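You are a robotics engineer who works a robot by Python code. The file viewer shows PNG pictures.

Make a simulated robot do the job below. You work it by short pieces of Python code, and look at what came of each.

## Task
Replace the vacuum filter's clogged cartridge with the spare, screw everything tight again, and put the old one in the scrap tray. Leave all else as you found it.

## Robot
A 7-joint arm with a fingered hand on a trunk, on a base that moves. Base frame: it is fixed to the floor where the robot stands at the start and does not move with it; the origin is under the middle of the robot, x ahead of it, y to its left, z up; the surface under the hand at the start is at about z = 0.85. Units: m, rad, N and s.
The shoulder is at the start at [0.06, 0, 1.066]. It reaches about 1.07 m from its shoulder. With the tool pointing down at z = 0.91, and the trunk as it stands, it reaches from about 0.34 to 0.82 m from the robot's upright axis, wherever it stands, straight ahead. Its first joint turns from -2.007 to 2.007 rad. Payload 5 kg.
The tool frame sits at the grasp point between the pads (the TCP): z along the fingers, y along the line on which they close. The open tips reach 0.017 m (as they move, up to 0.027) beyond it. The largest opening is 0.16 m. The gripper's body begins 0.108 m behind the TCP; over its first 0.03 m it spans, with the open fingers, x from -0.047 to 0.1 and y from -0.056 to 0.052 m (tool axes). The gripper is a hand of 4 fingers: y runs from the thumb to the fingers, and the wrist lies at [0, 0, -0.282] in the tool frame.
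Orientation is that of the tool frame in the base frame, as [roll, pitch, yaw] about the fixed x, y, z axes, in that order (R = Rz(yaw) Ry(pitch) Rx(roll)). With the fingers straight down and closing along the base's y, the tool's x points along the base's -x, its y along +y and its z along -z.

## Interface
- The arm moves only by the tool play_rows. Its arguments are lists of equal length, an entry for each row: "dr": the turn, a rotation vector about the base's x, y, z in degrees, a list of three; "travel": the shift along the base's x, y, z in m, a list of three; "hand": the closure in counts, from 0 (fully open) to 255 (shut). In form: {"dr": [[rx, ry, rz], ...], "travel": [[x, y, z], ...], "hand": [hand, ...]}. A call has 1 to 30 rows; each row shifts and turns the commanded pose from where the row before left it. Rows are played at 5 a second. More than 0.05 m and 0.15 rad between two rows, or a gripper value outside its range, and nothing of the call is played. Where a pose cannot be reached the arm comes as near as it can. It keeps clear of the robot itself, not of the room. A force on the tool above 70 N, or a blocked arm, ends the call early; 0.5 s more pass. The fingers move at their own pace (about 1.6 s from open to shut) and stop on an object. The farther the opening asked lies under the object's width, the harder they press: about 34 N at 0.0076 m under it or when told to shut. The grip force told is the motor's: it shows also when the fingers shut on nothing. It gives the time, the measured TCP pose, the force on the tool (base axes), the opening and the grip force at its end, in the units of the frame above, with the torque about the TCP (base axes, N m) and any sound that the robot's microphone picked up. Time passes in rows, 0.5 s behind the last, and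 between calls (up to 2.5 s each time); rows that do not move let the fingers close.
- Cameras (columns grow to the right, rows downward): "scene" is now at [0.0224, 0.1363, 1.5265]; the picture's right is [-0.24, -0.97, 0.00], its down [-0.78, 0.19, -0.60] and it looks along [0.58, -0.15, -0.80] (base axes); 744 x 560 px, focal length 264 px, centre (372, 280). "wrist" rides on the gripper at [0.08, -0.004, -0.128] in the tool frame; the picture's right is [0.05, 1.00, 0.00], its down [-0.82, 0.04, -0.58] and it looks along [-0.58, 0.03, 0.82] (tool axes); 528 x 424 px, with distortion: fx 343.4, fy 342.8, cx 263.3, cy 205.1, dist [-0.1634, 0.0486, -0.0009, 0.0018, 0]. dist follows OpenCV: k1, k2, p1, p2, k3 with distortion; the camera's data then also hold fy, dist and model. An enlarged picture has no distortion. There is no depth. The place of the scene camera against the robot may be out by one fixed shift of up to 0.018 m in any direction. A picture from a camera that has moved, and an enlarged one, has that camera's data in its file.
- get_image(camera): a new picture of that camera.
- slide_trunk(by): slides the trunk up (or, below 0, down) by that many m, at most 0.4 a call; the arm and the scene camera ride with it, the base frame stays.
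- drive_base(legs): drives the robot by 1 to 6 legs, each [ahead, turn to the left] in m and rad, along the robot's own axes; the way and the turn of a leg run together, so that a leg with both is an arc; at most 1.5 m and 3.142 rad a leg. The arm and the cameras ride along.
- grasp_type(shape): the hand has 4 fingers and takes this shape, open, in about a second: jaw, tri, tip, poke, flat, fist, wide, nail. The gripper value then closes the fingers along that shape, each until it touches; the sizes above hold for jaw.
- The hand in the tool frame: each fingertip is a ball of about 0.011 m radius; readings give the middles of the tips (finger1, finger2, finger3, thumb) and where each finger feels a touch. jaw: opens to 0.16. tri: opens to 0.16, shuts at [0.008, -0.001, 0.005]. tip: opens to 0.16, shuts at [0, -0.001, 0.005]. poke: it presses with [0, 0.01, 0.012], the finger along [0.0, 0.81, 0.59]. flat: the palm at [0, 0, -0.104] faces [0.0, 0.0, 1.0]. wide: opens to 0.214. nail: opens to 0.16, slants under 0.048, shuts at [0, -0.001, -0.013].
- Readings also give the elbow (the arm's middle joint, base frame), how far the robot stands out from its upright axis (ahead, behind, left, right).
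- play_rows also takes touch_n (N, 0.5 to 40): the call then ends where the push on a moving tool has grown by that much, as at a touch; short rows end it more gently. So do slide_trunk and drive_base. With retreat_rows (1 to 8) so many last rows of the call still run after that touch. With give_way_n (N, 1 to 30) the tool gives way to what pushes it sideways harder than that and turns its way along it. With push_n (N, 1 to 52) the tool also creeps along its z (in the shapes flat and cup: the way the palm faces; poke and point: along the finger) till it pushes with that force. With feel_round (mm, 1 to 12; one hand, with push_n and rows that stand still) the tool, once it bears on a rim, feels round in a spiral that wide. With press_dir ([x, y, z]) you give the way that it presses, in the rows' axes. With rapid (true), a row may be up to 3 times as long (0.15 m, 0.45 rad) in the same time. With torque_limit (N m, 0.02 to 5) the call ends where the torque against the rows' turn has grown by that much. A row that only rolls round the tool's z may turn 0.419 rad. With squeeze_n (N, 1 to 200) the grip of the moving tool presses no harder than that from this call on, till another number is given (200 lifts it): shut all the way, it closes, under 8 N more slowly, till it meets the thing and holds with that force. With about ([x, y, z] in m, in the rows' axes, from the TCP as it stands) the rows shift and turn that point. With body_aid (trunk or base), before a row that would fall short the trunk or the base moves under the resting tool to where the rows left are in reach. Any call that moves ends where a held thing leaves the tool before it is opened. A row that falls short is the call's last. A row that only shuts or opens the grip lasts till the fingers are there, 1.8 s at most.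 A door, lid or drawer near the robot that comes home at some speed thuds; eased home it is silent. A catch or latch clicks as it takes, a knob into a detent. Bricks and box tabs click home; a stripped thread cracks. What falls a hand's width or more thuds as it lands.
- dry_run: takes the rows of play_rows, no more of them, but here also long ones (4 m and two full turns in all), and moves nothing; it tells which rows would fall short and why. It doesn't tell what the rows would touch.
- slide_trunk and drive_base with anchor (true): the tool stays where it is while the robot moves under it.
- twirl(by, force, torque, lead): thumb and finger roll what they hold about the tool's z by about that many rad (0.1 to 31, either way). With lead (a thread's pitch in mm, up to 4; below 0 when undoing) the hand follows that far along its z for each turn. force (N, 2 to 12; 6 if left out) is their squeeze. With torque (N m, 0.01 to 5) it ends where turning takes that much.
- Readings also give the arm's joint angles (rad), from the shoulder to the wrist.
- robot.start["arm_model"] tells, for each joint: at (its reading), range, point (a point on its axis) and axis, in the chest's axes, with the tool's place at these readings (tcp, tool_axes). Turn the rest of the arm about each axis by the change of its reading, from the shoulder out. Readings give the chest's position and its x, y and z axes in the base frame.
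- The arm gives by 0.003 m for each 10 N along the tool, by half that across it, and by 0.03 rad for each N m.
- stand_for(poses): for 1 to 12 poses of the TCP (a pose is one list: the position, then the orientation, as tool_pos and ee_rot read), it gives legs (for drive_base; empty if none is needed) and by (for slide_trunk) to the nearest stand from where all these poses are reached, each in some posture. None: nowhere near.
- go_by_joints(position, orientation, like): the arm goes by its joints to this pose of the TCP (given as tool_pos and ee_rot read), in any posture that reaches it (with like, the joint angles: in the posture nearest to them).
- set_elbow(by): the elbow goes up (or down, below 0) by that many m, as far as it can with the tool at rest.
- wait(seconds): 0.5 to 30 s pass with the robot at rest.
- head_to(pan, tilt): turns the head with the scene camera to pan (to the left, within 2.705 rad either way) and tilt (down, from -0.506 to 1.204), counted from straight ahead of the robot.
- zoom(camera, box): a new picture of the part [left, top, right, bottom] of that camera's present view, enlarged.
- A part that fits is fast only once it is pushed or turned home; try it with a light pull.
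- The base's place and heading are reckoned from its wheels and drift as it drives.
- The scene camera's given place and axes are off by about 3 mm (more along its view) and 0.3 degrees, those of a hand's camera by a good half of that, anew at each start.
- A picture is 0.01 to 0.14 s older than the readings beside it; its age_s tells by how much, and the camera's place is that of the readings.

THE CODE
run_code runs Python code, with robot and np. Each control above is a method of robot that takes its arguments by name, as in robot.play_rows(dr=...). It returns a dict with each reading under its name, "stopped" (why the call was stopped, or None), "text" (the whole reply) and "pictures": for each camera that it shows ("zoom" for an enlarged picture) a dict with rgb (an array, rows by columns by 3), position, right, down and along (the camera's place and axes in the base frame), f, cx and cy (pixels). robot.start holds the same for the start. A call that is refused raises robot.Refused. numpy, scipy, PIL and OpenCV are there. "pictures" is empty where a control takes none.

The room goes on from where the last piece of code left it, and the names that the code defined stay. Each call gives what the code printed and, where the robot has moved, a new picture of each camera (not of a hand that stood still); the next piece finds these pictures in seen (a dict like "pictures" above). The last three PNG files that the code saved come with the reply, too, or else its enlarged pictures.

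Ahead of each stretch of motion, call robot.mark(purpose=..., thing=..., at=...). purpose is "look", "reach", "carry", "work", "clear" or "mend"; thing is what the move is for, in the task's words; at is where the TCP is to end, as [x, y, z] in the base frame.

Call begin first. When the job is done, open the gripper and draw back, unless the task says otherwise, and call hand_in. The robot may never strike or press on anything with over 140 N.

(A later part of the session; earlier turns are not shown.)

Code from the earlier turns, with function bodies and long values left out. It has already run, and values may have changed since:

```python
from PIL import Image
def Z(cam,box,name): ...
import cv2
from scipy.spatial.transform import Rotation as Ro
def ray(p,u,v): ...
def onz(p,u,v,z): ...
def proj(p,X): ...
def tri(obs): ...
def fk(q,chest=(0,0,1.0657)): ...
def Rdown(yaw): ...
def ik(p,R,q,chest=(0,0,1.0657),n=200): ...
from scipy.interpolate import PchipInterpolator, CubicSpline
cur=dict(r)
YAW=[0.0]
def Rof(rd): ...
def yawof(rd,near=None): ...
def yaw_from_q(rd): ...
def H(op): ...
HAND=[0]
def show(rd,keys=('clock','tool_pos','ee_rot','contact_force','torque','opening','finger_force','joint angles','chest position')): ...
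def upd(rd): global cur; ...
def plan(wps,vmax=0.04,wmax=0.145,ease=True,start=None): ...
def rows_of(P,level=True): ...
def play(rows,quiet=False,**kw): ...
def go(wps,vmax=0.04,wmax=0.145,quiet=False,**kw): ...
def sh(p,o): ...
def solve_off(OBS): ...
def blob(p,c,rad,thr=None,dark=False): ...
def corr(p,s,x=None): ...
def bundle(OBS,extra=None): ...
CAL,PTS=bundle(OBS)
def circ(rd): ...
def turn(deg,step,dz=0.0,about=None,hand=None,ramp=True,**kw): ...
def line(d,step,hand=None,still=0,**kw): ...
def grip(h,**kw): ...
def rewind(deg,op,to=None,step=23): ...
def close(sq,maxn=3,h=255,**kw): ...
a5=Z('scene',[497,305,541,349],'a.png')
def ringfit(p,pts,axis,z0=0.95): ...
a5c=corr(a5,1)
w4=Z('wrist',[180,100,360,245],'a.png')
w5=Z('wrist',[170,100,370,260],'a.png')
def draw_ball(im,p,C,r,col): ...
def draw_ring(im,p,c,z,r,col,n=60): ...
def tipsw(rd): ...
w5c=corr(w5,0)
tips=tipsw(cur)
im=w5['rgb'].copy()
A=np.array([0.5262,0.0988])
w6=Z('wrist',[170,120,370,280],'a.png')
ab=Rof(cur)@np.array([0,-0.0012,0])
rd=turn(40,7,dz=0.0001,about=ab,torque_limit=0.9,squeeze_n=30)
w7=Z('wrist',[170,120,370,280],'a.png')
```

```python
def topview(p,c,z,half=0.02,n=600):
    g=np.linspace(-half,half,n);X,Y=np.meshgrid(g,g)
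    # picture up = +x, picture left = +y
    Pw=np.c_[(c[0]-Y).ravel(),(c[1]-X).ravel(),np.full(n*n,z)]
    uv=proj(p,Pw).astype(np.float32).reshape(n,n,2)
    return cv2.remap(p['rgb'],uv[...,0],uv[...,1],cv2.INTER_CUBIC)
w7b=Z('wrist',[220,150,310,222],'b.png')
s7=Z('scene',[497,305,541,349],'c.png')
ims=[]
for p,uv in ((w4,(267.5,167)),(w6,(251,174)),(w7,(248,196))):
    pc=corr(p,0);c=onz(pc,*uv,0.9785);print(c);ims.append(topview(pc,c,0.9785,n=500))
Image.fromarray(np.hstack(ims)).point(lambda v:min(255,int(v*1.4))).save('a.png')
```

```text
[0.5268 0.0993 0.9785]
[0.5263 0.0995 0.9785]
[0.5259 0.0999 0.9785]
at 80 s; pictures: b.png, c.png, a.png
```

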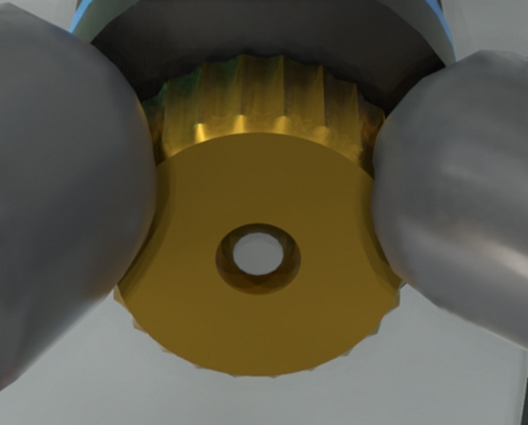

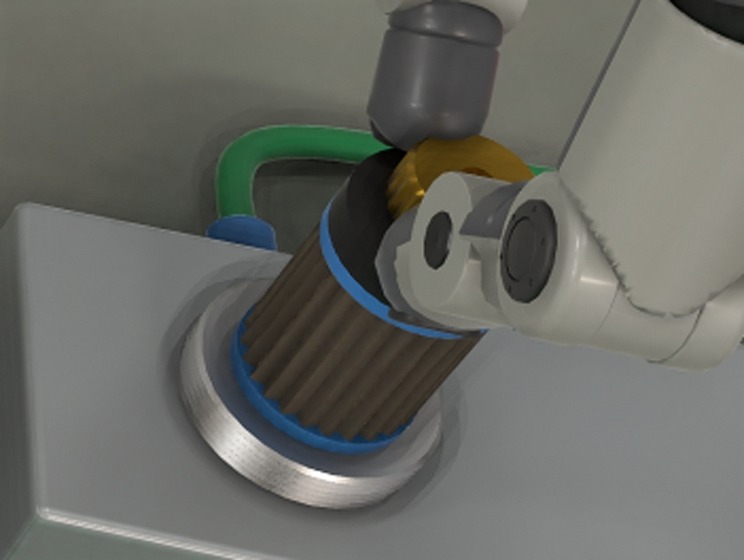

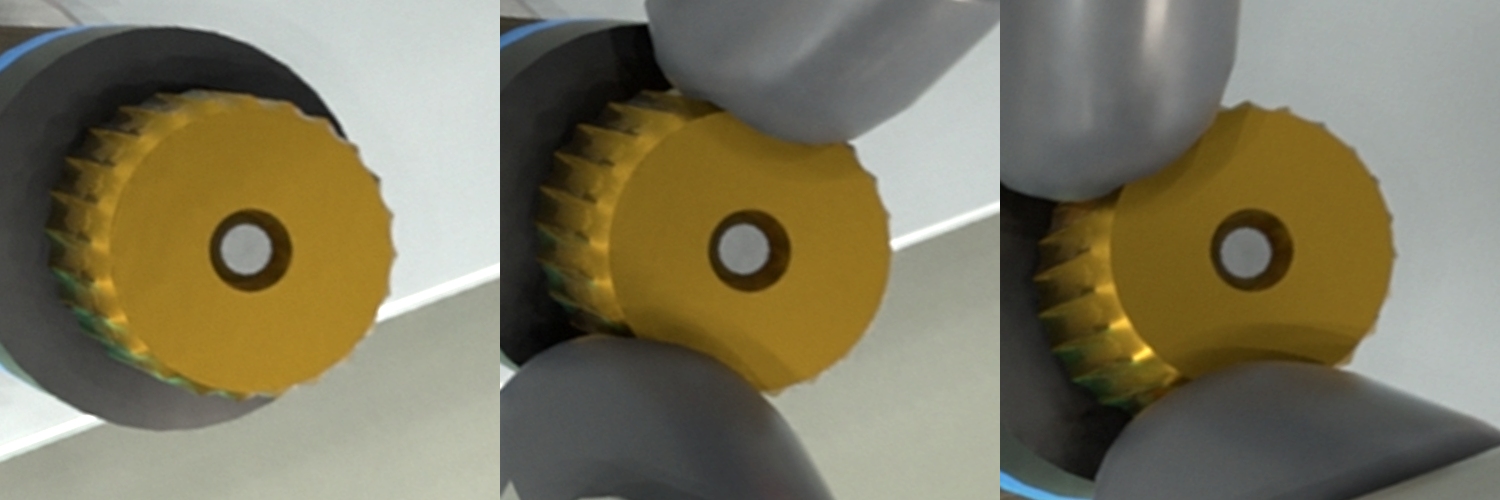

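```python
robot.mark(purpose='mend',thing='nut of filter A',at=[0.5258,0.099,0.9795])
rd=grip(H(0.034),squeeze_n=200)
tgt=np.r_[A+np.array([0.0010,-0.0003]),0.9797]
d=tgt-np.array(cur['tool_pos']);print(d)
rd=play(dict(dr=[[0,0,-8],[0,0,-16],[0,0,-10]],travel=[(d*0.6).tolist(),(d*0.2).tolist(),(d*0.2).tolist()],hand=[H(0.034)]*3))
print(rd['fingertips'])
w8=Z('wrist',[170,120,370,280],'a.png')
pc=corr(w8,0);print(proj(pc,np.array(cur['tool_pos'])+Rof(cur)@np.array([0,-0.0012,cur['tool_pos'][2]-0.9785])))
```

```text
stopped: None | yaw -70.3
clock: 82.5; tool_pos: [0.5244, 0.1035, 0.9807]; ee_rot: [-3.139, -0.002, 1.915]; contact_force: [-0.1, -0.5, 0.1]; torque: [-0.04, 0.01, 0.0]; opening: 0.0338; finger_force: 0.2; joint angles: [-0.126, 0.216, 0.105, 1.908, -0.353, 1.203, -0.435]; chest position: [-0.0003, 0.0003, 1.0661]
   mean force: [-2.35, 6.0, -0.38] / joints allow a turn about the tool's z of: [3.491, -2.618]
[ 0.0028 -0.005  -0.001 ]
stopped: None | yaw -104.2
clock: 83.7; tool_pos: [0.5283, 0.0941, 0.9812]; ee_rot: [3.137, -0.003, 1.323]; contact_force: [-0.6, -1.0, 0.8]; torque: [0.01, 0.01, -0.02]; opening: 0.0338; finger_force: 0.1; joint angles: [-0.171, 0.216, 0.028, 1.908, -0.333, 1.192, 0.122]; chest position: [-0.0003, 0.0003, 1.0661]
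   joints allow a turn about the tool's z of: [2.967, -3.316]
[[0.0298, 0.1236, -0.0133], [0.0003, 0.0268, 0.0057], [-0.0295, 0.1196, -0.01], [-0.0004, -0.0297, 0.0042]]
[[244.4448 168.7749]]
at 84 s; pictures: scene, wrist, a.png
```

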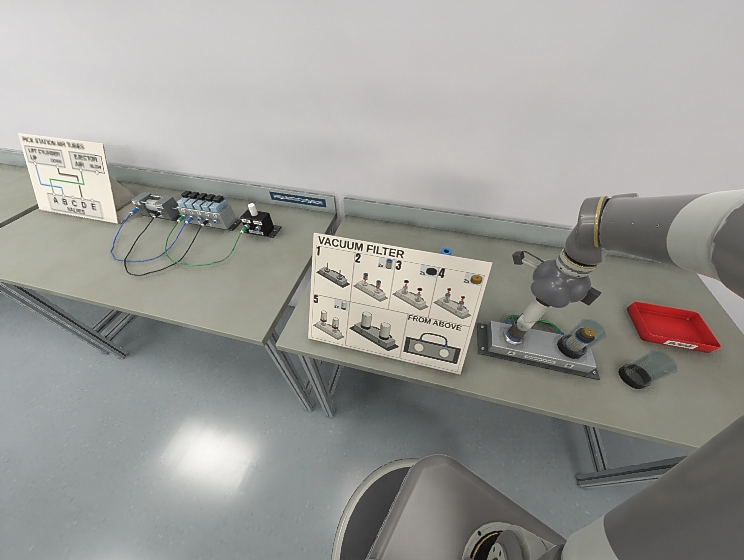

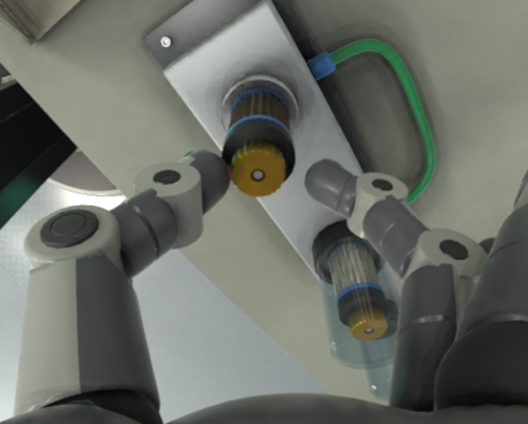

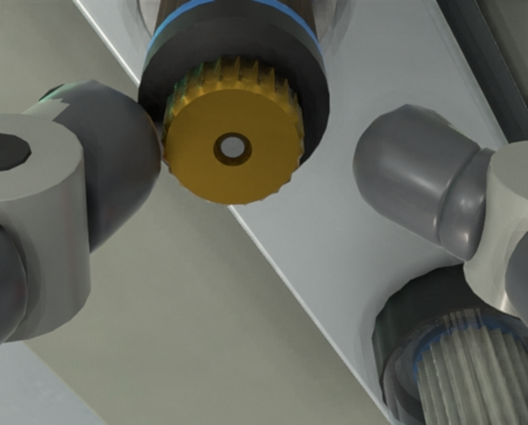

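```python
tgt=np.r_[A,0.9800]-Rof(cur)@np.array([0,-0.0012,0])
d=tgt-np.array(cur['tool_pos']);print(tgt,d)
rd=line(d,0.003,still=1)
w8=Z('wrist',[170,120,370,280],'a.png')
print(rd['tool_pos']-tgt)
```

```text
[0.5274 0.0985 0.98  ] [-0.0009  0.0044 -0.0012]
stopped: None | yaw -103.9
clock: 84.6; tool_pos: [0.5278, 0.0968, 0.9796]; ee_rot: [3.139, -0.002, 1.328]; contact_force: [-0.7, 0.8, -0.7]; torque: [0.0, 0.01, 0.01]; opening: 0.0338; finger_force: 0.1; joint angles: [-0.176, 0.215, 0.033, 1.911, -0.333, 1.187, 0.131]; chest position: [-0.0002, 0.0003, 1.0661]
   joints allow a turn about the tool's z of: [2.967, -3.316]
[ 0.0004 -0.0017 -0.0004]
at 85 s; pictures: scene, wrist, a.png
```

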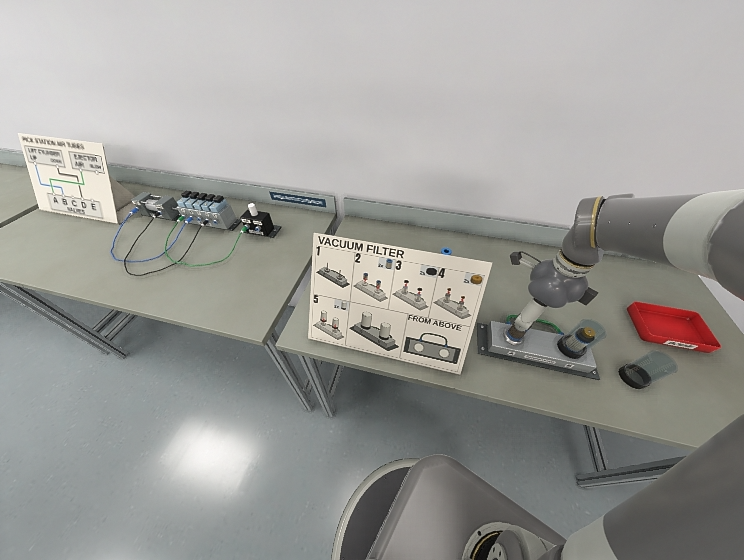

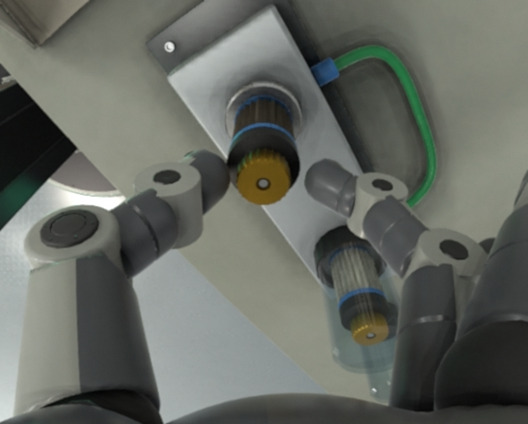

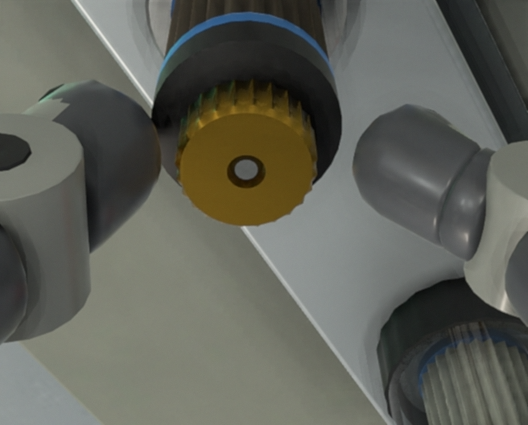

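```python
robot.mark(purpose='work',thing='nut of filter A',at=[0.527,0.098,0.981])
rd=upd(robot.twirl(by=-1.7,force=12,torque=0.8,lead=-1.0))
print(rd['text'])
w9=Z('wrist',[170,120,370,280],'a.png')
```

```text
clock: 94.1
tool_pos: [0.5173, 0.1059, 0.979]
ee_rot: [3.141, 0.003, 3.023]
contact_force: [0.5, -0.7, 0.5]
mean force: [-2.95, -0.51, -0.13]
torque: [-0.01, 0.01, -0.02]
opening: 0.0309
finger_force: 0.0
shape: tip
fingertips: [[0.0301, 0.124, -0.0138], [-0.0001, 0.0254, 0.0054], [-0.0295, 0.1163, -0.0069], [0.0002, -0.0291, 0.0044]]
touch: [-, -, -, [-0.005, -0.018, 0.0039]]
joint angles: [-0.014, 0.204, 0.237, 1.936, -0.38, 1.18, -1.497]
elbow: [0.1745, 0.0124, 1.4351]
trunk travel left (down, up): [-0.675, 0.315]
robot x, y, heading: [-0.0018, -0.0024, 0.002]
stands out: [0.574, 0.302, 0.345, 0.345]
chest position: [-0.0003, 0.0003, 1.0661]
chest axes: [[1.0, 0.0, 0.0], [0.0, 1.0, -0.0001], [0.0, 0.0001, 1.0]]
head pan, tilt: [0.602, 0.848]
fingers rolled: -1.693
strokes: 2
at 94 s; pictures: scene, wrist, a.png
```

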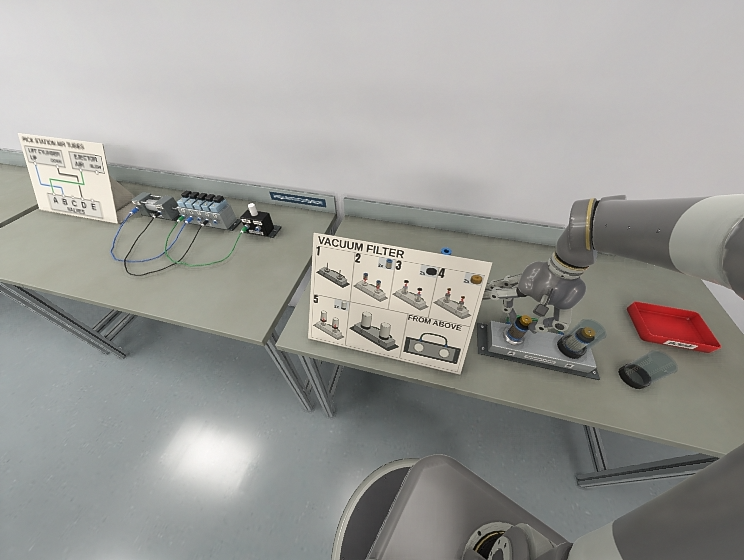

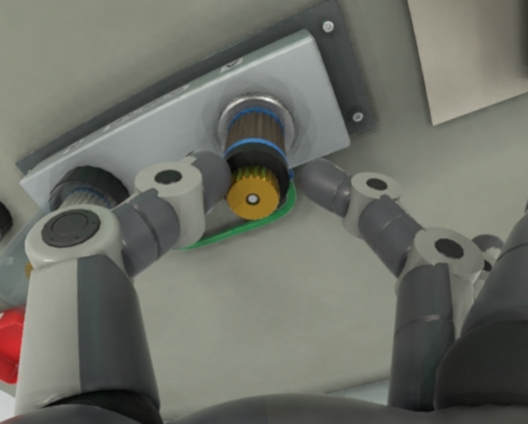

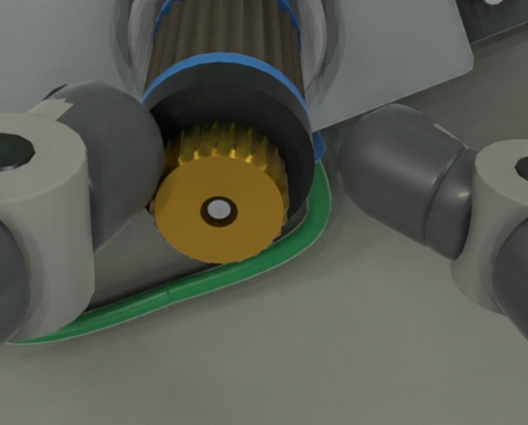

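```python
sc=Z('scene',[440,240,600,360],'b.png')
w9b=Z('wrist',[208,160,298,232],'c.png')
ims=[]
for p,uv in ((w4,(267.5,167)),(w8,(245,171)),(w9,(219,211))):
    pc=corr(p,0);c=onz(pc,*uv,0.9785);print(c);ims.append(topview(pc,c,0.9785,n=500))
Image.fromarray(np.hstack(ims)).point(lambda v:min(255,int(v*1.4))).save('a.png')
print(proj(corr(sc,1),PTS['cardTR']),tipsw(cur))
```

```text
[0.5268 0.0993 0.9785]
[0.5261 0.1003 0.9785]
[0.5266 0.0998 0.9785]
[[242.6861 106.4642]] [array([0.502 , 0.2326, 0.9928]), array([0.5204, 0.1311, 0.9736]), array([0.5603, 0.2179, 0.9861]), array([0.5137, 0.077 , 0.9746])]
at 94 s; pictures: b.png, c.png, a.png
```

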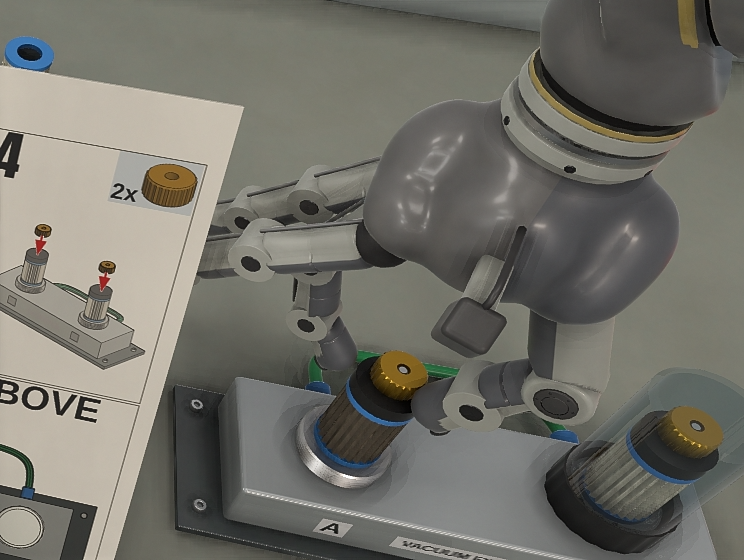

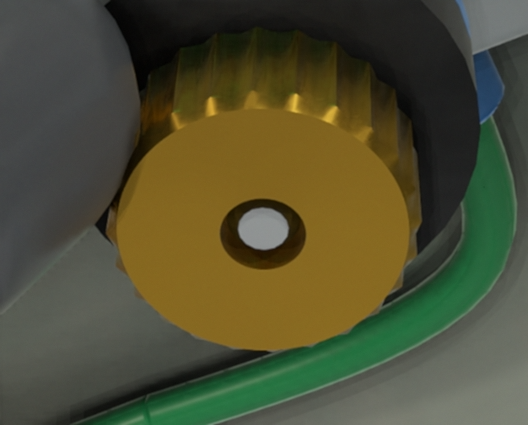

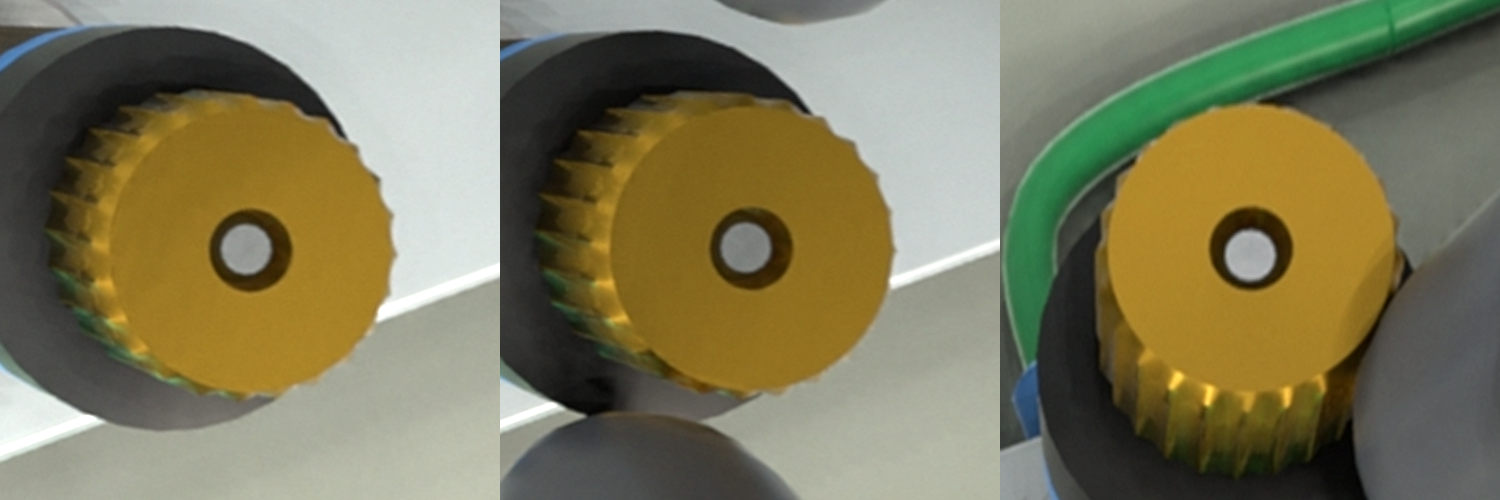

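```python
a6=Z('scene',[497,305,541,349],'c.png')
def teeth(p,s,c,z,r=0.0118):
    pc=corr(p,s);t=np.radians(np.arange(0,360,0.5))
    out=[]
    for zz in np.linspace(z-0.012,z+0.0,40)[::-1]:
        uv=proj(pc,np.c_[c[0]+r*np.cos(t),c[1]+r*np.sin(t),np.full(len(t),zz)]).astype(np.float32)
        out.append(cv2.remap(p['rgb'],uv[None,:,0],uv[None,:,1],cv2.INTER_CUBIC)[0])
    return np.array(out)
ims=[]
for p,uv in ((a5,(471.5,180)),(a6,None)):
    im=p['rgb'][100:300,360:570];ims.append(cv2.resize(im,None,fx=3.4,fy=3.4,interpolation=cv2.INTER_CUBIC))
Image.fromarray(np.hstack(ims)).point(lambda v:min(255,int(v*1.4))).save('a.png')
```

```text
at 94 s; pictures: c.png, a.png
```

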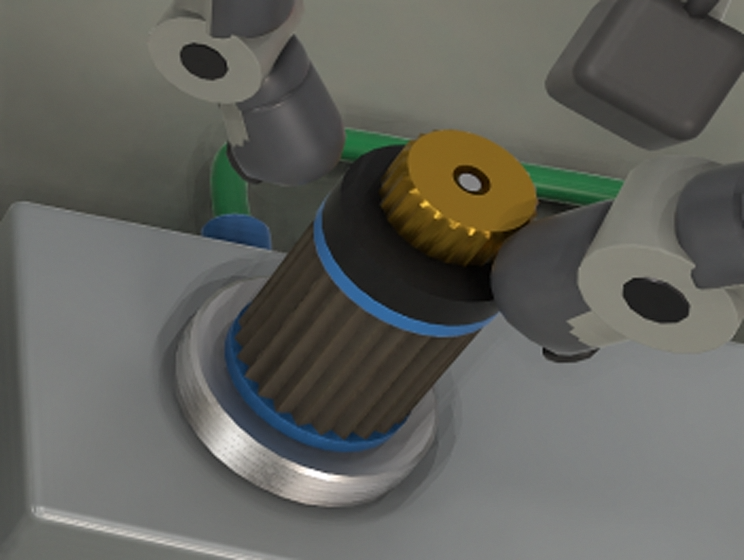

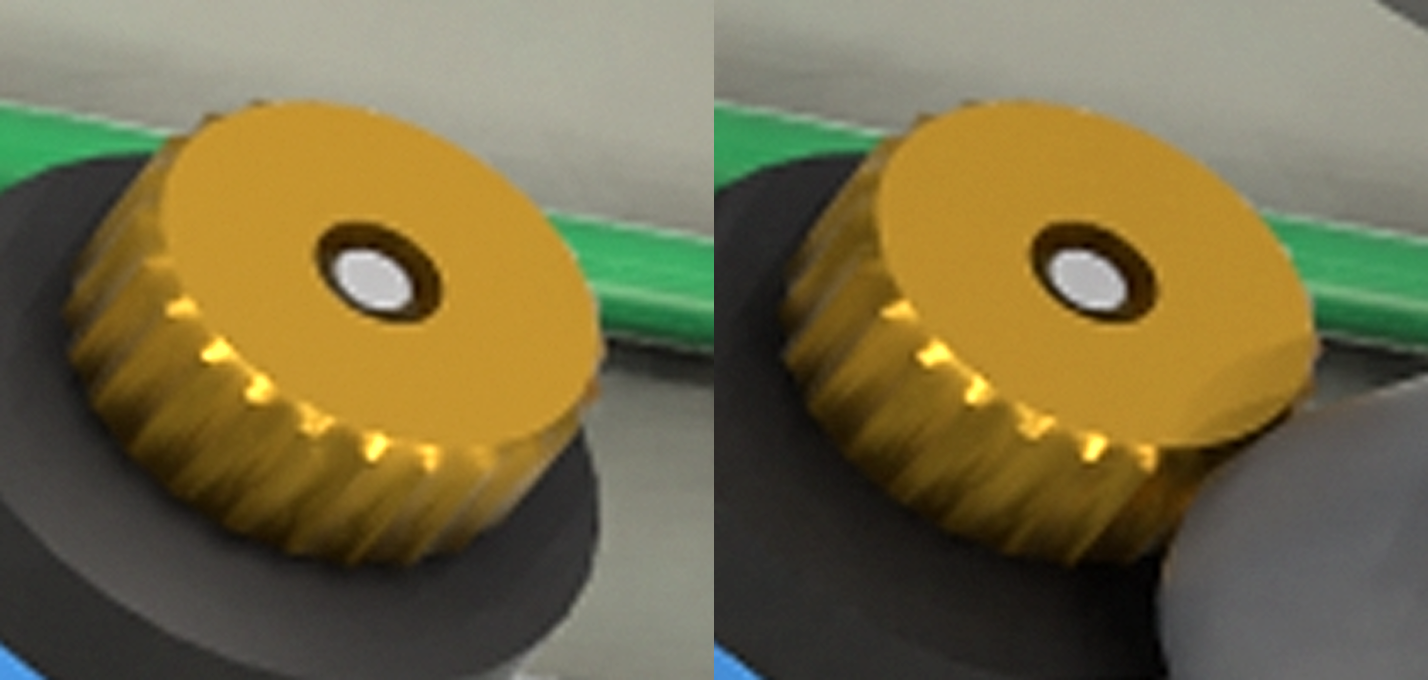

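```python
robot.mark(purpose='mend',thing='nut of filter A',at=[0.528,0.087,0.98])
yw=-105
tg=np.r_[A,0.980]-Rdown(np.radians(yw))@np.array([0.012,-0.001,0]);print(tg)
rd=go([(0.5235,0.101,0.981,-18,H(0.05)),(tg[0],tg[1],0.980,yw,H(0.07))])
rd=upd(robot.grasp_type(shape='tri'));HAND[0]=0
show(rd);print(rd['fingertips'])
```

```text
[0.5241 0.087  0.98  ]
stopped: None | yaw -104.7
clock: 97.4; tool_pos: [0.5253, 0.0866, 0.9801]; ee_rot: [-3.14, 0.002, 1.314]; contact_force: [0.1, 0.4, 0.1]; torque: [0.0, 0.0, -0.03]; opening: 0.0694; finger_force: 0.2; joint angles: [-0.157, 0.208, 0.031, 1.918, -0.337, 1.196, 0.124]; chest position: [-0.0, 0.0004, 1.0661]
   joints allow a turn about the tool's z of: [2.967, -3.142]
stopped: None | yaw -104.7
clock: 98.3; tool_pos: [0.5252, 0.0863, 0.9804]; ee_rot: [-3.141, 0.002, 1.314]; contact_force: [0.4, -0.4, -0.2]; torque: [-0.03, 0.03, -0.01]; opening: 0.1596; finger_force: 0.0; joint angles: [-0.157, 0.208, 0.031, 1.918, -0.337, 1.194, 0.122]; chest position: [-0.0002, 0.0003, 1.0661]
[[0.0296, 0.0919, 0.0065], [-0.0002, 0.0906, 0.0068], [-0.0301, 0.1253, -0.0153], [0.0004, -0.0904, 0.0043]]
at 98 s; pictures: scene, wrist
```

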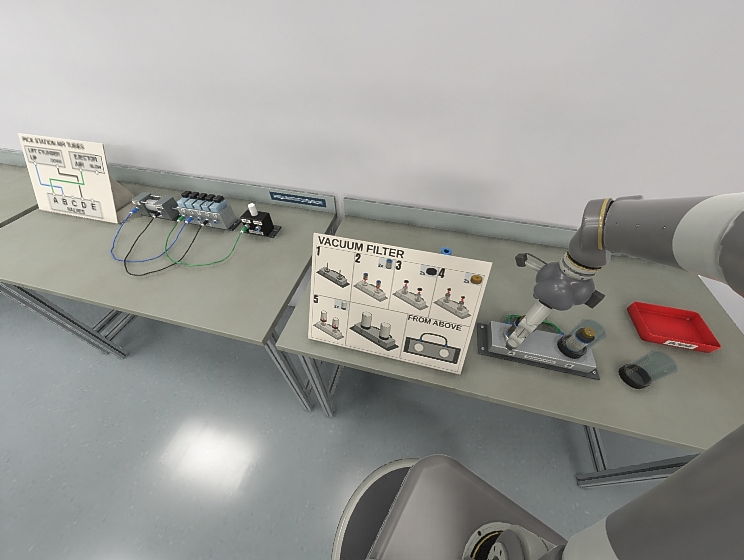

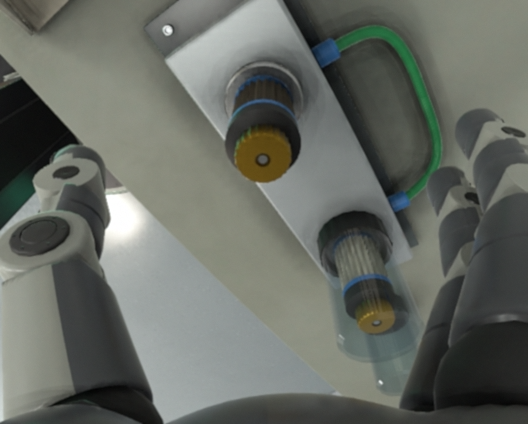

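```python
print(Rof(cur).T@(np.r_[A,0.98]-cur['tool_pos']))
rd=close(200)
print(rd['fingertips'],Rof(cur).T@(np.r_[A,0.98]-cur['tool_pos']))
w10=Z('wrist',[170,90,370,250],'a.png')
```

```text
[ 0.0123 -0.0022  0.0004]
stopped: None | yaw -104.7
clock: 104.2; tool_pos: [0.525, 0.0851, 0.9798]; ee_rot: [-3.141, 0.002, 1.314]; contact_force: [0.0, -2.3, 0.0]; torque: [-0.03, -0.12, 0.0]; opening: 0.0129; finger_force: 26.4; joint angles: [-0.157, 0.208, 0.03, 1.92, -0.337, 1.192, 0.124]; chest position: [-0.0001, 0.0002, 1.0661]
   mean force: [0.03, 0.02, 0.04] / touch: [[0.022, 0.0038, 0.0049], [0.0057, 0.0133, 0.0173], -, [0.0062, -0.014, 0.0034]] / joints allow a turn about the tool's z of: [2.967, -3.142]
[[0.0305, 0.0068, 0.0041], [0.0004, 0.0148, 0.0067], [-0.0303, 0.1214, -0.0127], [-0.0006, -0.0228, 0.0023]] [ 0.0136 -0.0023 -0.0002]
at 104 s; pictures: scene, wrist, a.png
```

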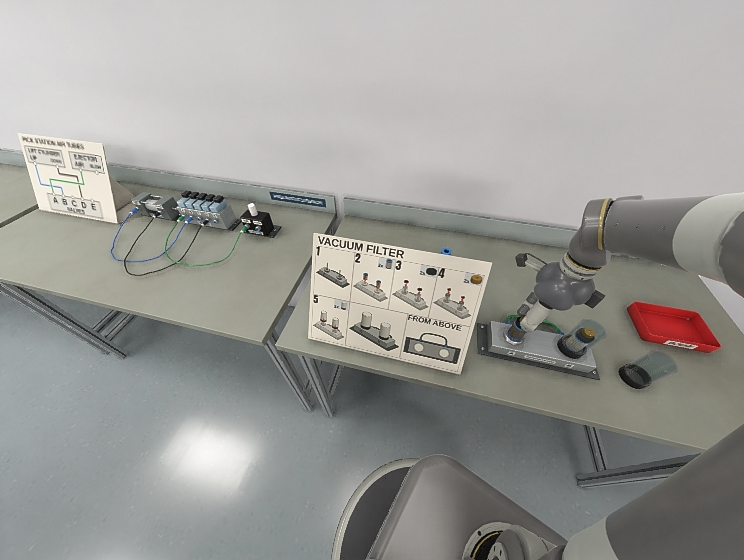

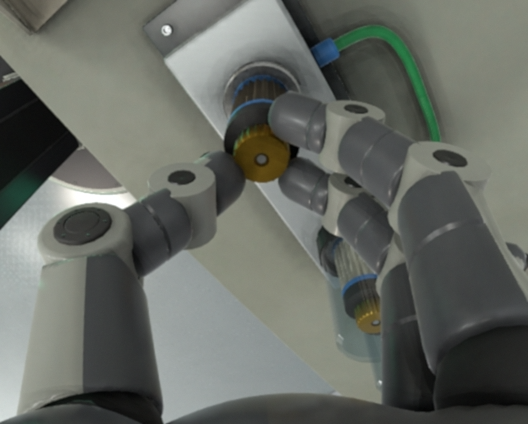

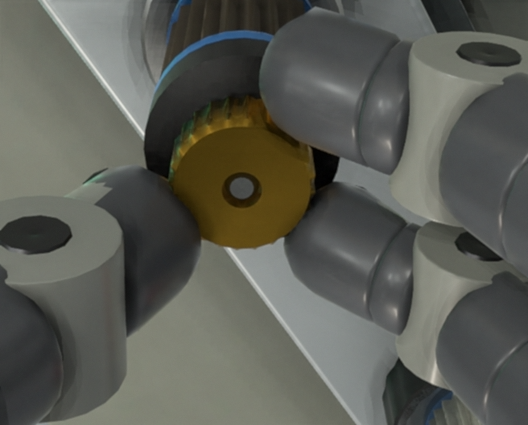

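```python
robot.mark(purpose='work',thing='nut of filter A',at=[0.528,0.087,0.98])
ab=np.r_[A-np.array(cur['tool_pos'][:2]),0];print(ab)
rows=dict(dr=[[0,0,0]]*2+[[0,0,3]]*5,travel=[[0,0,0.0002]]*2+[[0,0,0]]*5,hand=[255]*7)
rd=play(rows,about=ab.tolist(),torque_limit=0.9)
print(rd['fingertips'],Rof(cur).T@(np.r_[A,0.98]-cur['tool_pos']))
w11=Z('wrist',[170,90,370,250],'b.png')
F=np.array(rd['contact_force']);rr_=np.r_[A,0.98]-rd['tool_pos'];print('tau about rod',rd['torque'][2]-np.cross(rr_,F)[2])
```

```text
[0.0012 0.0137 0.    ]
stopped: None | yaw -90.7
clock: 106.5; tool_pos: [0.5281, 0.0841, 0.9801]; ee_rot: [3.134, 0.013, 1.559]; contact_force: [2.2, -7.6, 0.5]; torque: [-0.29, -0.19, -0.3]; opening: 0.0118; finger_force: 33.9; joint angles: [-0.136, 0.209, 0.056, 1.918, -0.354, 1.185, -0.108]; chest position: [0.0003, -0.0, 1.0655]
   touch: [[0.0239, 0.0027, 0.0057], [0.0058, 0.0112, 0.0184], -, [0.0066, -0.0132, 0.0023]] / joints allow a turn about the tool's z of: [3.316, -2.967]
[[0.0305, 0.0068, 0.0044], [0.0006, 0.0124, 0.0077], [-0.0302, 0.0952, 0.0051], [0.0, -0.021, 0.0012]] [ 0.0147 -0.0021 -0.0001]
tau about rod -0.2821000000000001
at 106 s; pictures: scene, wrist, b.png
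```

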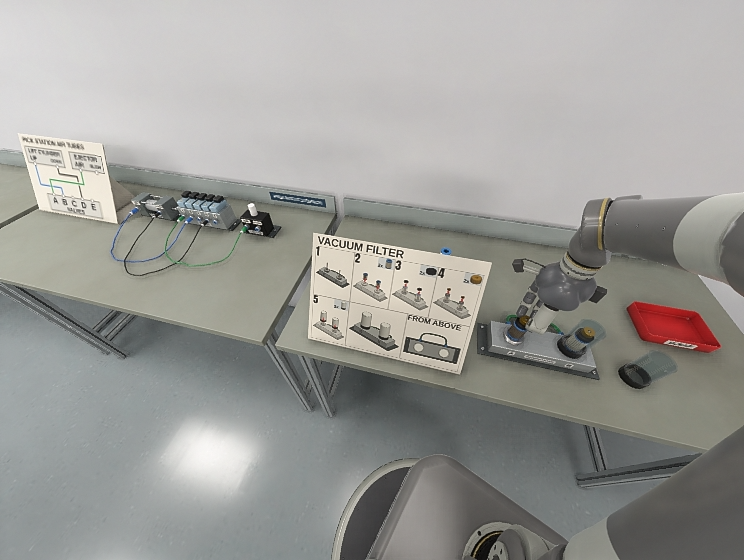

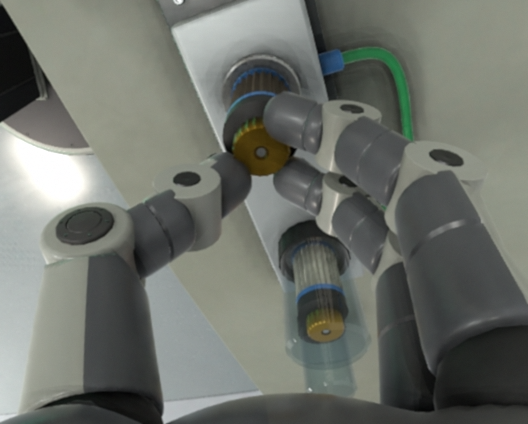

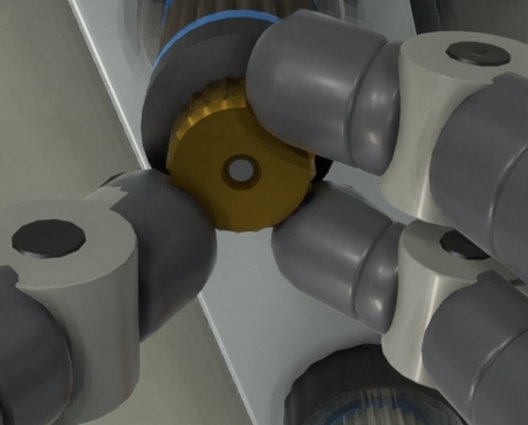

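```python
def knurl(p,s,uv=None,c=None,z=0.9775):
    pc=corr(p,s)
    if c is None:c=onz(pc,*uv,z)
    t=np.radians(np.arange(0,360,0.25));out=[]
    for zz in np.linspace(z,z-0.013,60):
        X=np.c_[c[0]+0.0117*np.cos(t),c[1]+0.0117*np.sin(t),np.full(len(t),zz)]
        u=proj(pc,X).astype(np.float32)
        out.append(cv2.remap(p['rgb'],u[None,:,0],u[None,:,1],cv2.INTER_CUBIC)[0])
    return np.array(out)
w11b=Z('wrist',[216,115,306,187],'c.png')
a7=Z('scene',[497,305,541,349],'b.png')
ims=[knurl(w4,0,(267.5,167)),knurl(w8,0,(245,171)),knurl(w10,0,(241,189)),knurl(w11,0,(241,172))]
im=np.vstack([cv2.resize(i[:,40*4:180*4],None,fx=2,fy=2) for i in ims])
Image.fromarray(im).point(lambda v:min(255,int(v*1.7))).save('a.png')
```

```text
at 106 s; pictures: c.png, b.png, a.png
```

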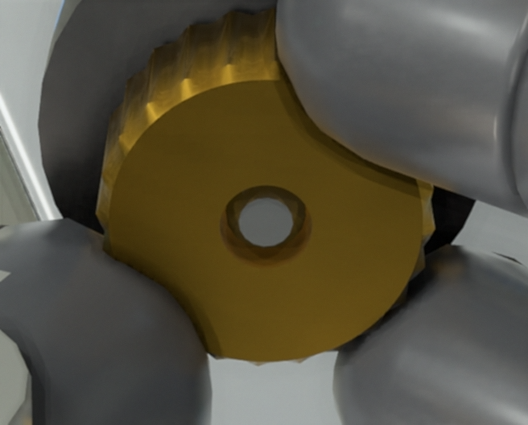

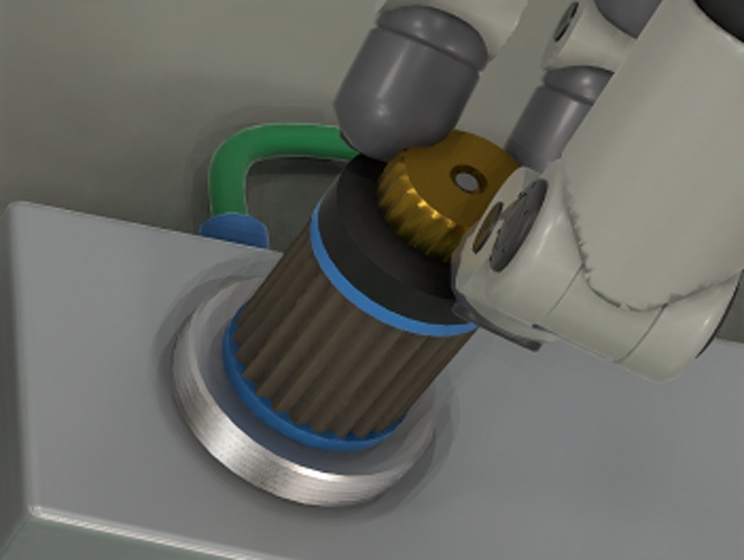

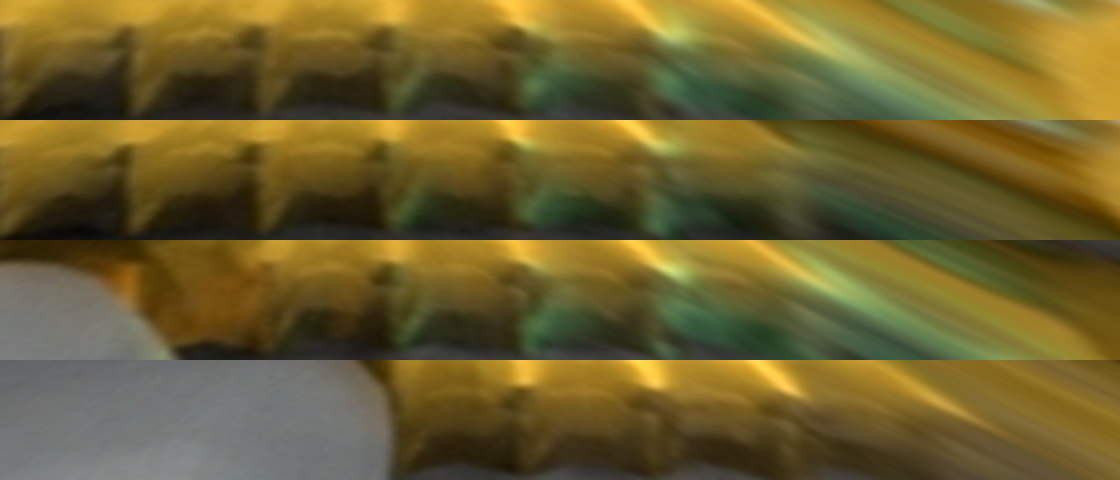

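```python
rd=upd(robot.wait(seconds=0.5));print(rd['text'])
```

```text
clock: 107.0
tool_pos: [0.528, 0.0841, 0.9801]
ee_rot: [3.134, 0.013, 1.559]
contact_force: [1.2, -8.5, 0.2]
mean force: [1.75, -7.34, -0.07]
torque: [-0.3, -0.2, -0.32]
opening: 0.0118
finger_force: 34.2
shape: tri
fingertips: [[0.0305, 0.0068, 0.0044], [0.0006, 0.0124, 0.0077], [-0.0302, 0.0952, 0.0051], [0.0, -0.021, 0.0012]]
touch: [[0.025, 0.0037, 0.0052], [0.0067, 0.0108, 0.0183], -, [0.0068, -0.0128, 0.0038]]
joint angles: [-0.136, 0.209, 0.056, 1.918, -0.356, 1.185, -0.108]
elbow: [0.1769, 0.0193, 1.4343]
trunk travel left (down, up): [-0.675, 0.315]
robot x, y, heading: [-0.0018, -0.0024, 0.002]
stands out: [0.636, 0.302, 0.345, 0.345]
chest position: [0.0003, -0.0, 1.0655]
chest axes: [[1.0, -0.0002, -0.0003], [0.0002, 1.0, 0.0005], [0.0003, -0.0005, 1.0]]
head pan, tilt: [0.602, 0.848]
at 107 s; pictures: scene, wrist
```

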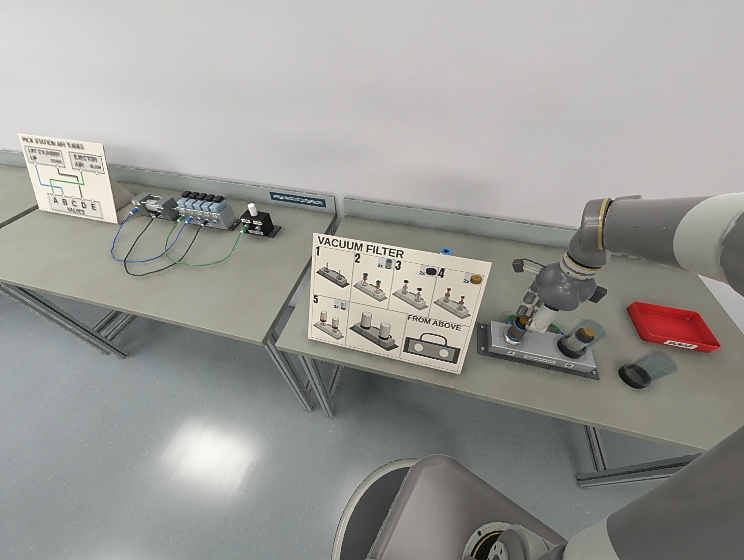

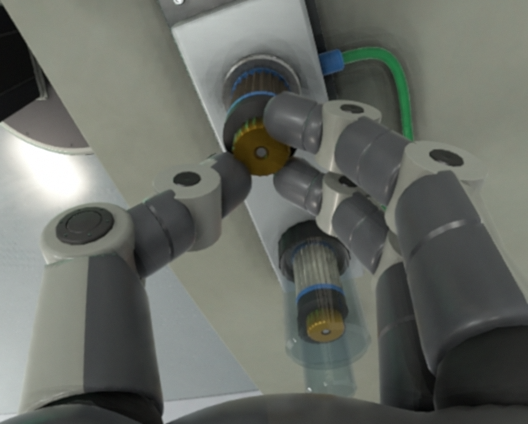

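```python
def Rtool(yaw,a=0,b=0):
    return Rdown(yaw)@Ro.from_euler('x',a).as_matrix()@Ro.from_euler('y',b).as_matrix()
CMD=np.zeros(6)  # x,y,z,yaw,a,b (rad)
def sync(pos=True,yaw=True):
    if pos: CMD[:3]=cur['tool_pos']
    if yaw: CMD[3]=YAW[0]
def plan2(wps,vmax=0.04,wmax=0.14,ease=True):
    W=np.array([np.r_[CMD,HAND[0]]]+[np.r_[w[:3],np.radians(w[3:6]),w[6]] for w in wps],float)
    def seg(Q,hs): 
        D=np.diff(Q,axis=0)
        return np.maximum(np.maximum(np.linalg.norm(D[:,:3],axis=1)/vmax,np.linalg.norm(D[:,3:6],axis=1)/wmax),np.abs(D[:,6])/hs)
    t=np.r_[0,np.cumsum(np.maximum(seg(W,26),0.3))]
    f=PchipInterpolator(t,W,axis=0);tt=np.linspace(0,t[-1],800)
    s=np.r_[0,np.cumsum(seg(f(tt),28)+1e-9)];L=s[-1]
    n=max(int(np.ceil(L+(1.6 if ease else 0))),2 if ease else 1);w=np.ones(n)
    if ease:
        w[0]=0.5;w[-1]=0.3
        if n>3:w[-2]=0.7
    while (L*w/w.sum()).max()>1.0: w=np.insert(w,len(w)//2,1.0)
    return f(np.interp(np.r_[0,np.cumsum(w)/w.sum()*L],s,tt))
def rows2(P):
    Rs=[Rtool(*p[3:6]) for p in P]
    return dict(dr=[np.degrees(Ro.from_matrix(Rs[i+1]@Rs[i].T).as_rotvec()).tolist() for i in range(len(P)-1)],
                travel=np.diff(P[:,:3],axis=0).tolist(),hand=[int(round(np.clip(h,0,255))) for h in P[1:,6]])
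def run2(P,quiet=False,**kw):
    rd=play(rows2(P),quiet=quiet,**kw)
    if rd['stopped']:
        Q=np.array([np.interp(np.linspace(0,len(P)-1,2000),np.arange(len(P)),P[:,k]) for k in range(6)]).T
        e=np.linalg.norm(Q[:,:3]-rd['tool_pos'],axis=1)+0.05*np.abs(Q[:,3]-YAW[0])
        CMD[:]=Q[np.argmin(e)]
    else: CMD[:]=P[-1,:6]
    if not quiet: print('   cmd',CMD[:3],np.degrees(CMD[3:]),'err',np.array(rd['tool_pos'])-CMD[:3])
    return rd
def go2(wps,vmax=0.04,wmax=0.14,quiet=False,**kw): return run2(plan2(wps,vmax,wmax),quiet=quiet,**kw)
def tcp_for(pt,off,yaw,a=0,b=0): return np.array(pt)-Rtool(*np.radians([yaw,a,b]))@np.array(off)
def intool(pt): return Rof(cur).T@(np.array(pt)-cur['tool_pos'])
robot.mark(purpose='mend',thing='nut of filter A',at=[0.518,0.106,0.979])
rd=upd(robot.grasp_type(shape='jaw'));HAND[0]=0;show(rd)
sync();CMD[:3]=(np.array([0.5288,0.0865,0.9808])+CMD[:3])/2;CMD[3]=np.radians(-89.7)
t1=tcp_for(np.r_[A,0.981],[0.005,-0.001,0],-65);t2=tcp_for(np.r_[A,0.979],[-0.0105,-0.001,0],-45,-4)
t2[2]=0.979
rd=go2([(*t1,-65,-2,0,H(0.10)),(*t2,-45,-4,0,H(0.045))])
print(rd['fingertips'],intool(np.r_[A,0.975]))
```

```text
stopped: None | yaw -89.9
clock: 107.9; tool_pos: [0.528, 0.0877, 0.982]; ee_rot: [3.136, 0.004, 1.572]; contact_force: [-0.4, 0.5, 0.0]; torque: [0.0, -0.02, -0.01]; opening: 0.1596; finger_force: 0.1; joint angles: [-0.133, 0.213, 0.059, 1.913, -0.346, 1.192, -0.127]; chest position: [-0.0011, -0.0001, 1.0664]
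stopped: None | yaw -45.2
clock: 110.2; tool_pos: [0.5179, 0.1064, 0.978]; ee_rot: [3.078, 0.002, 2.352]; contact_force: [0.6, -0.8, -0.3]; torque: [0.02, -0.01, -0.02]; opening: 0.0503; finger_force: 0.1; joint angles: [-0.058, 0.171, 0.164, 1.977, -0.291, 1.098, -0.866]; chest position: [-0.001, -0.0001, 1.0664]
   joints allow a turn about the tool's z of: [4.014, -2.269]
   cmd [0.5195 0.1069 0.979 ] [-45.  -4.   0.] err [-0.0016 -0.0005 -0.001 ]
[[0.0304, 0.0344, 0.0065], [-0.0001, 0.034, 0.006], [-0.0299, 0.0339, 0.006], [-0.0001, -0.0413, 0.0041]] [-0.0112  0.0003  0.0031]
at 110 s; pictures: scene, wrist
```

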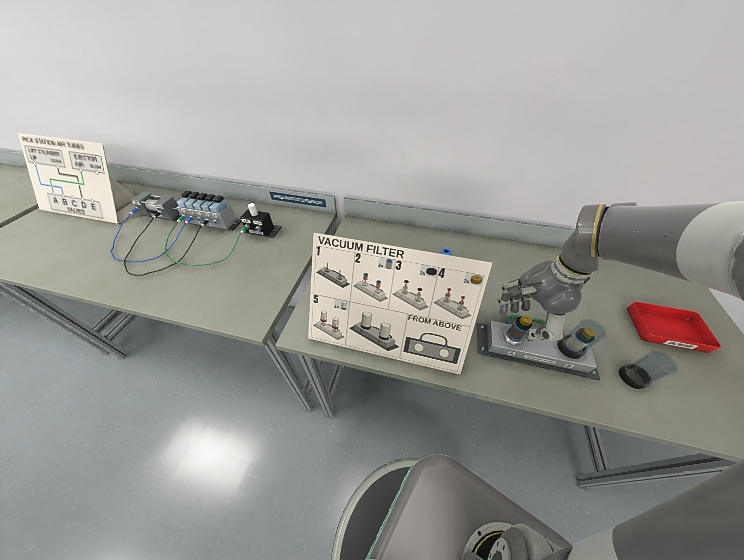

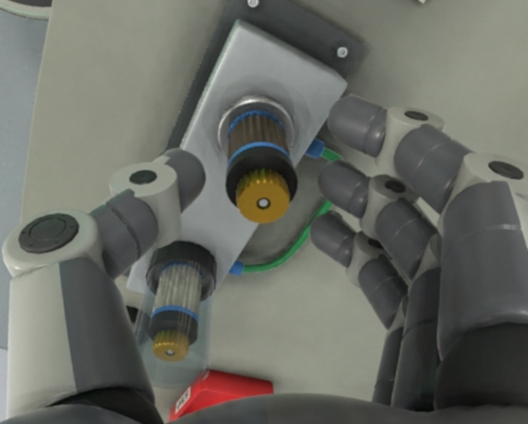

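```python
rd=play(dict(dr=[[0,0,0]]*5,travel=[[0.0004,0,0.0008]]+[[0,0,0]]*4,hand=[255]*5),squeeze_n=200);CMD[:3]+=[0.0004,0,0.0008]
print(rd['fingertips'],intool(np.r_[A,0.975]))
w12=Z('wrist',[170,120,370,280],'a.png')
a8=Z('scene',[497,305,541,349],'b.png')
```

```text
stopped: None | yaw -45.2
clock: 112.6; tool_pos: [0.5184, 0.1053, 0.977]; ee_rot: [3.073, 0.006, 2.353]; contact_force: [-4.4, -2.2, 0.3]; torque: [0.1, -0.26, 0.07]; opening: 0.0099; finger_force: 33.8; joint angles: [-0.056, 0.168, 0.162, 1.984, -0.288, 1.091, -0.866]; chest position: [-0.0014, -0.0003, 1.0664]
   mean force: [-2.39, -2.14, 0.78] / touch: [-, [-0.0043, 0.0131, 0.0109], [-0.0242, 0.0079, 0.0174], [-0.0048, -0.0114, 0.0049]] / joints allow a turn about the tool's z of: [4.014, -2.269]
[[0.0295, -0.0055, -0.0012], [-0.0003, 0.0189, 0.0071], [-0.0295, 0.0106, 0.0057], [0.0006, -0.0193, 0.0028]] [-0.0101  0.0008  0.0021]
at 113 s; pictures: scene, wrist, a.png, b.png
```

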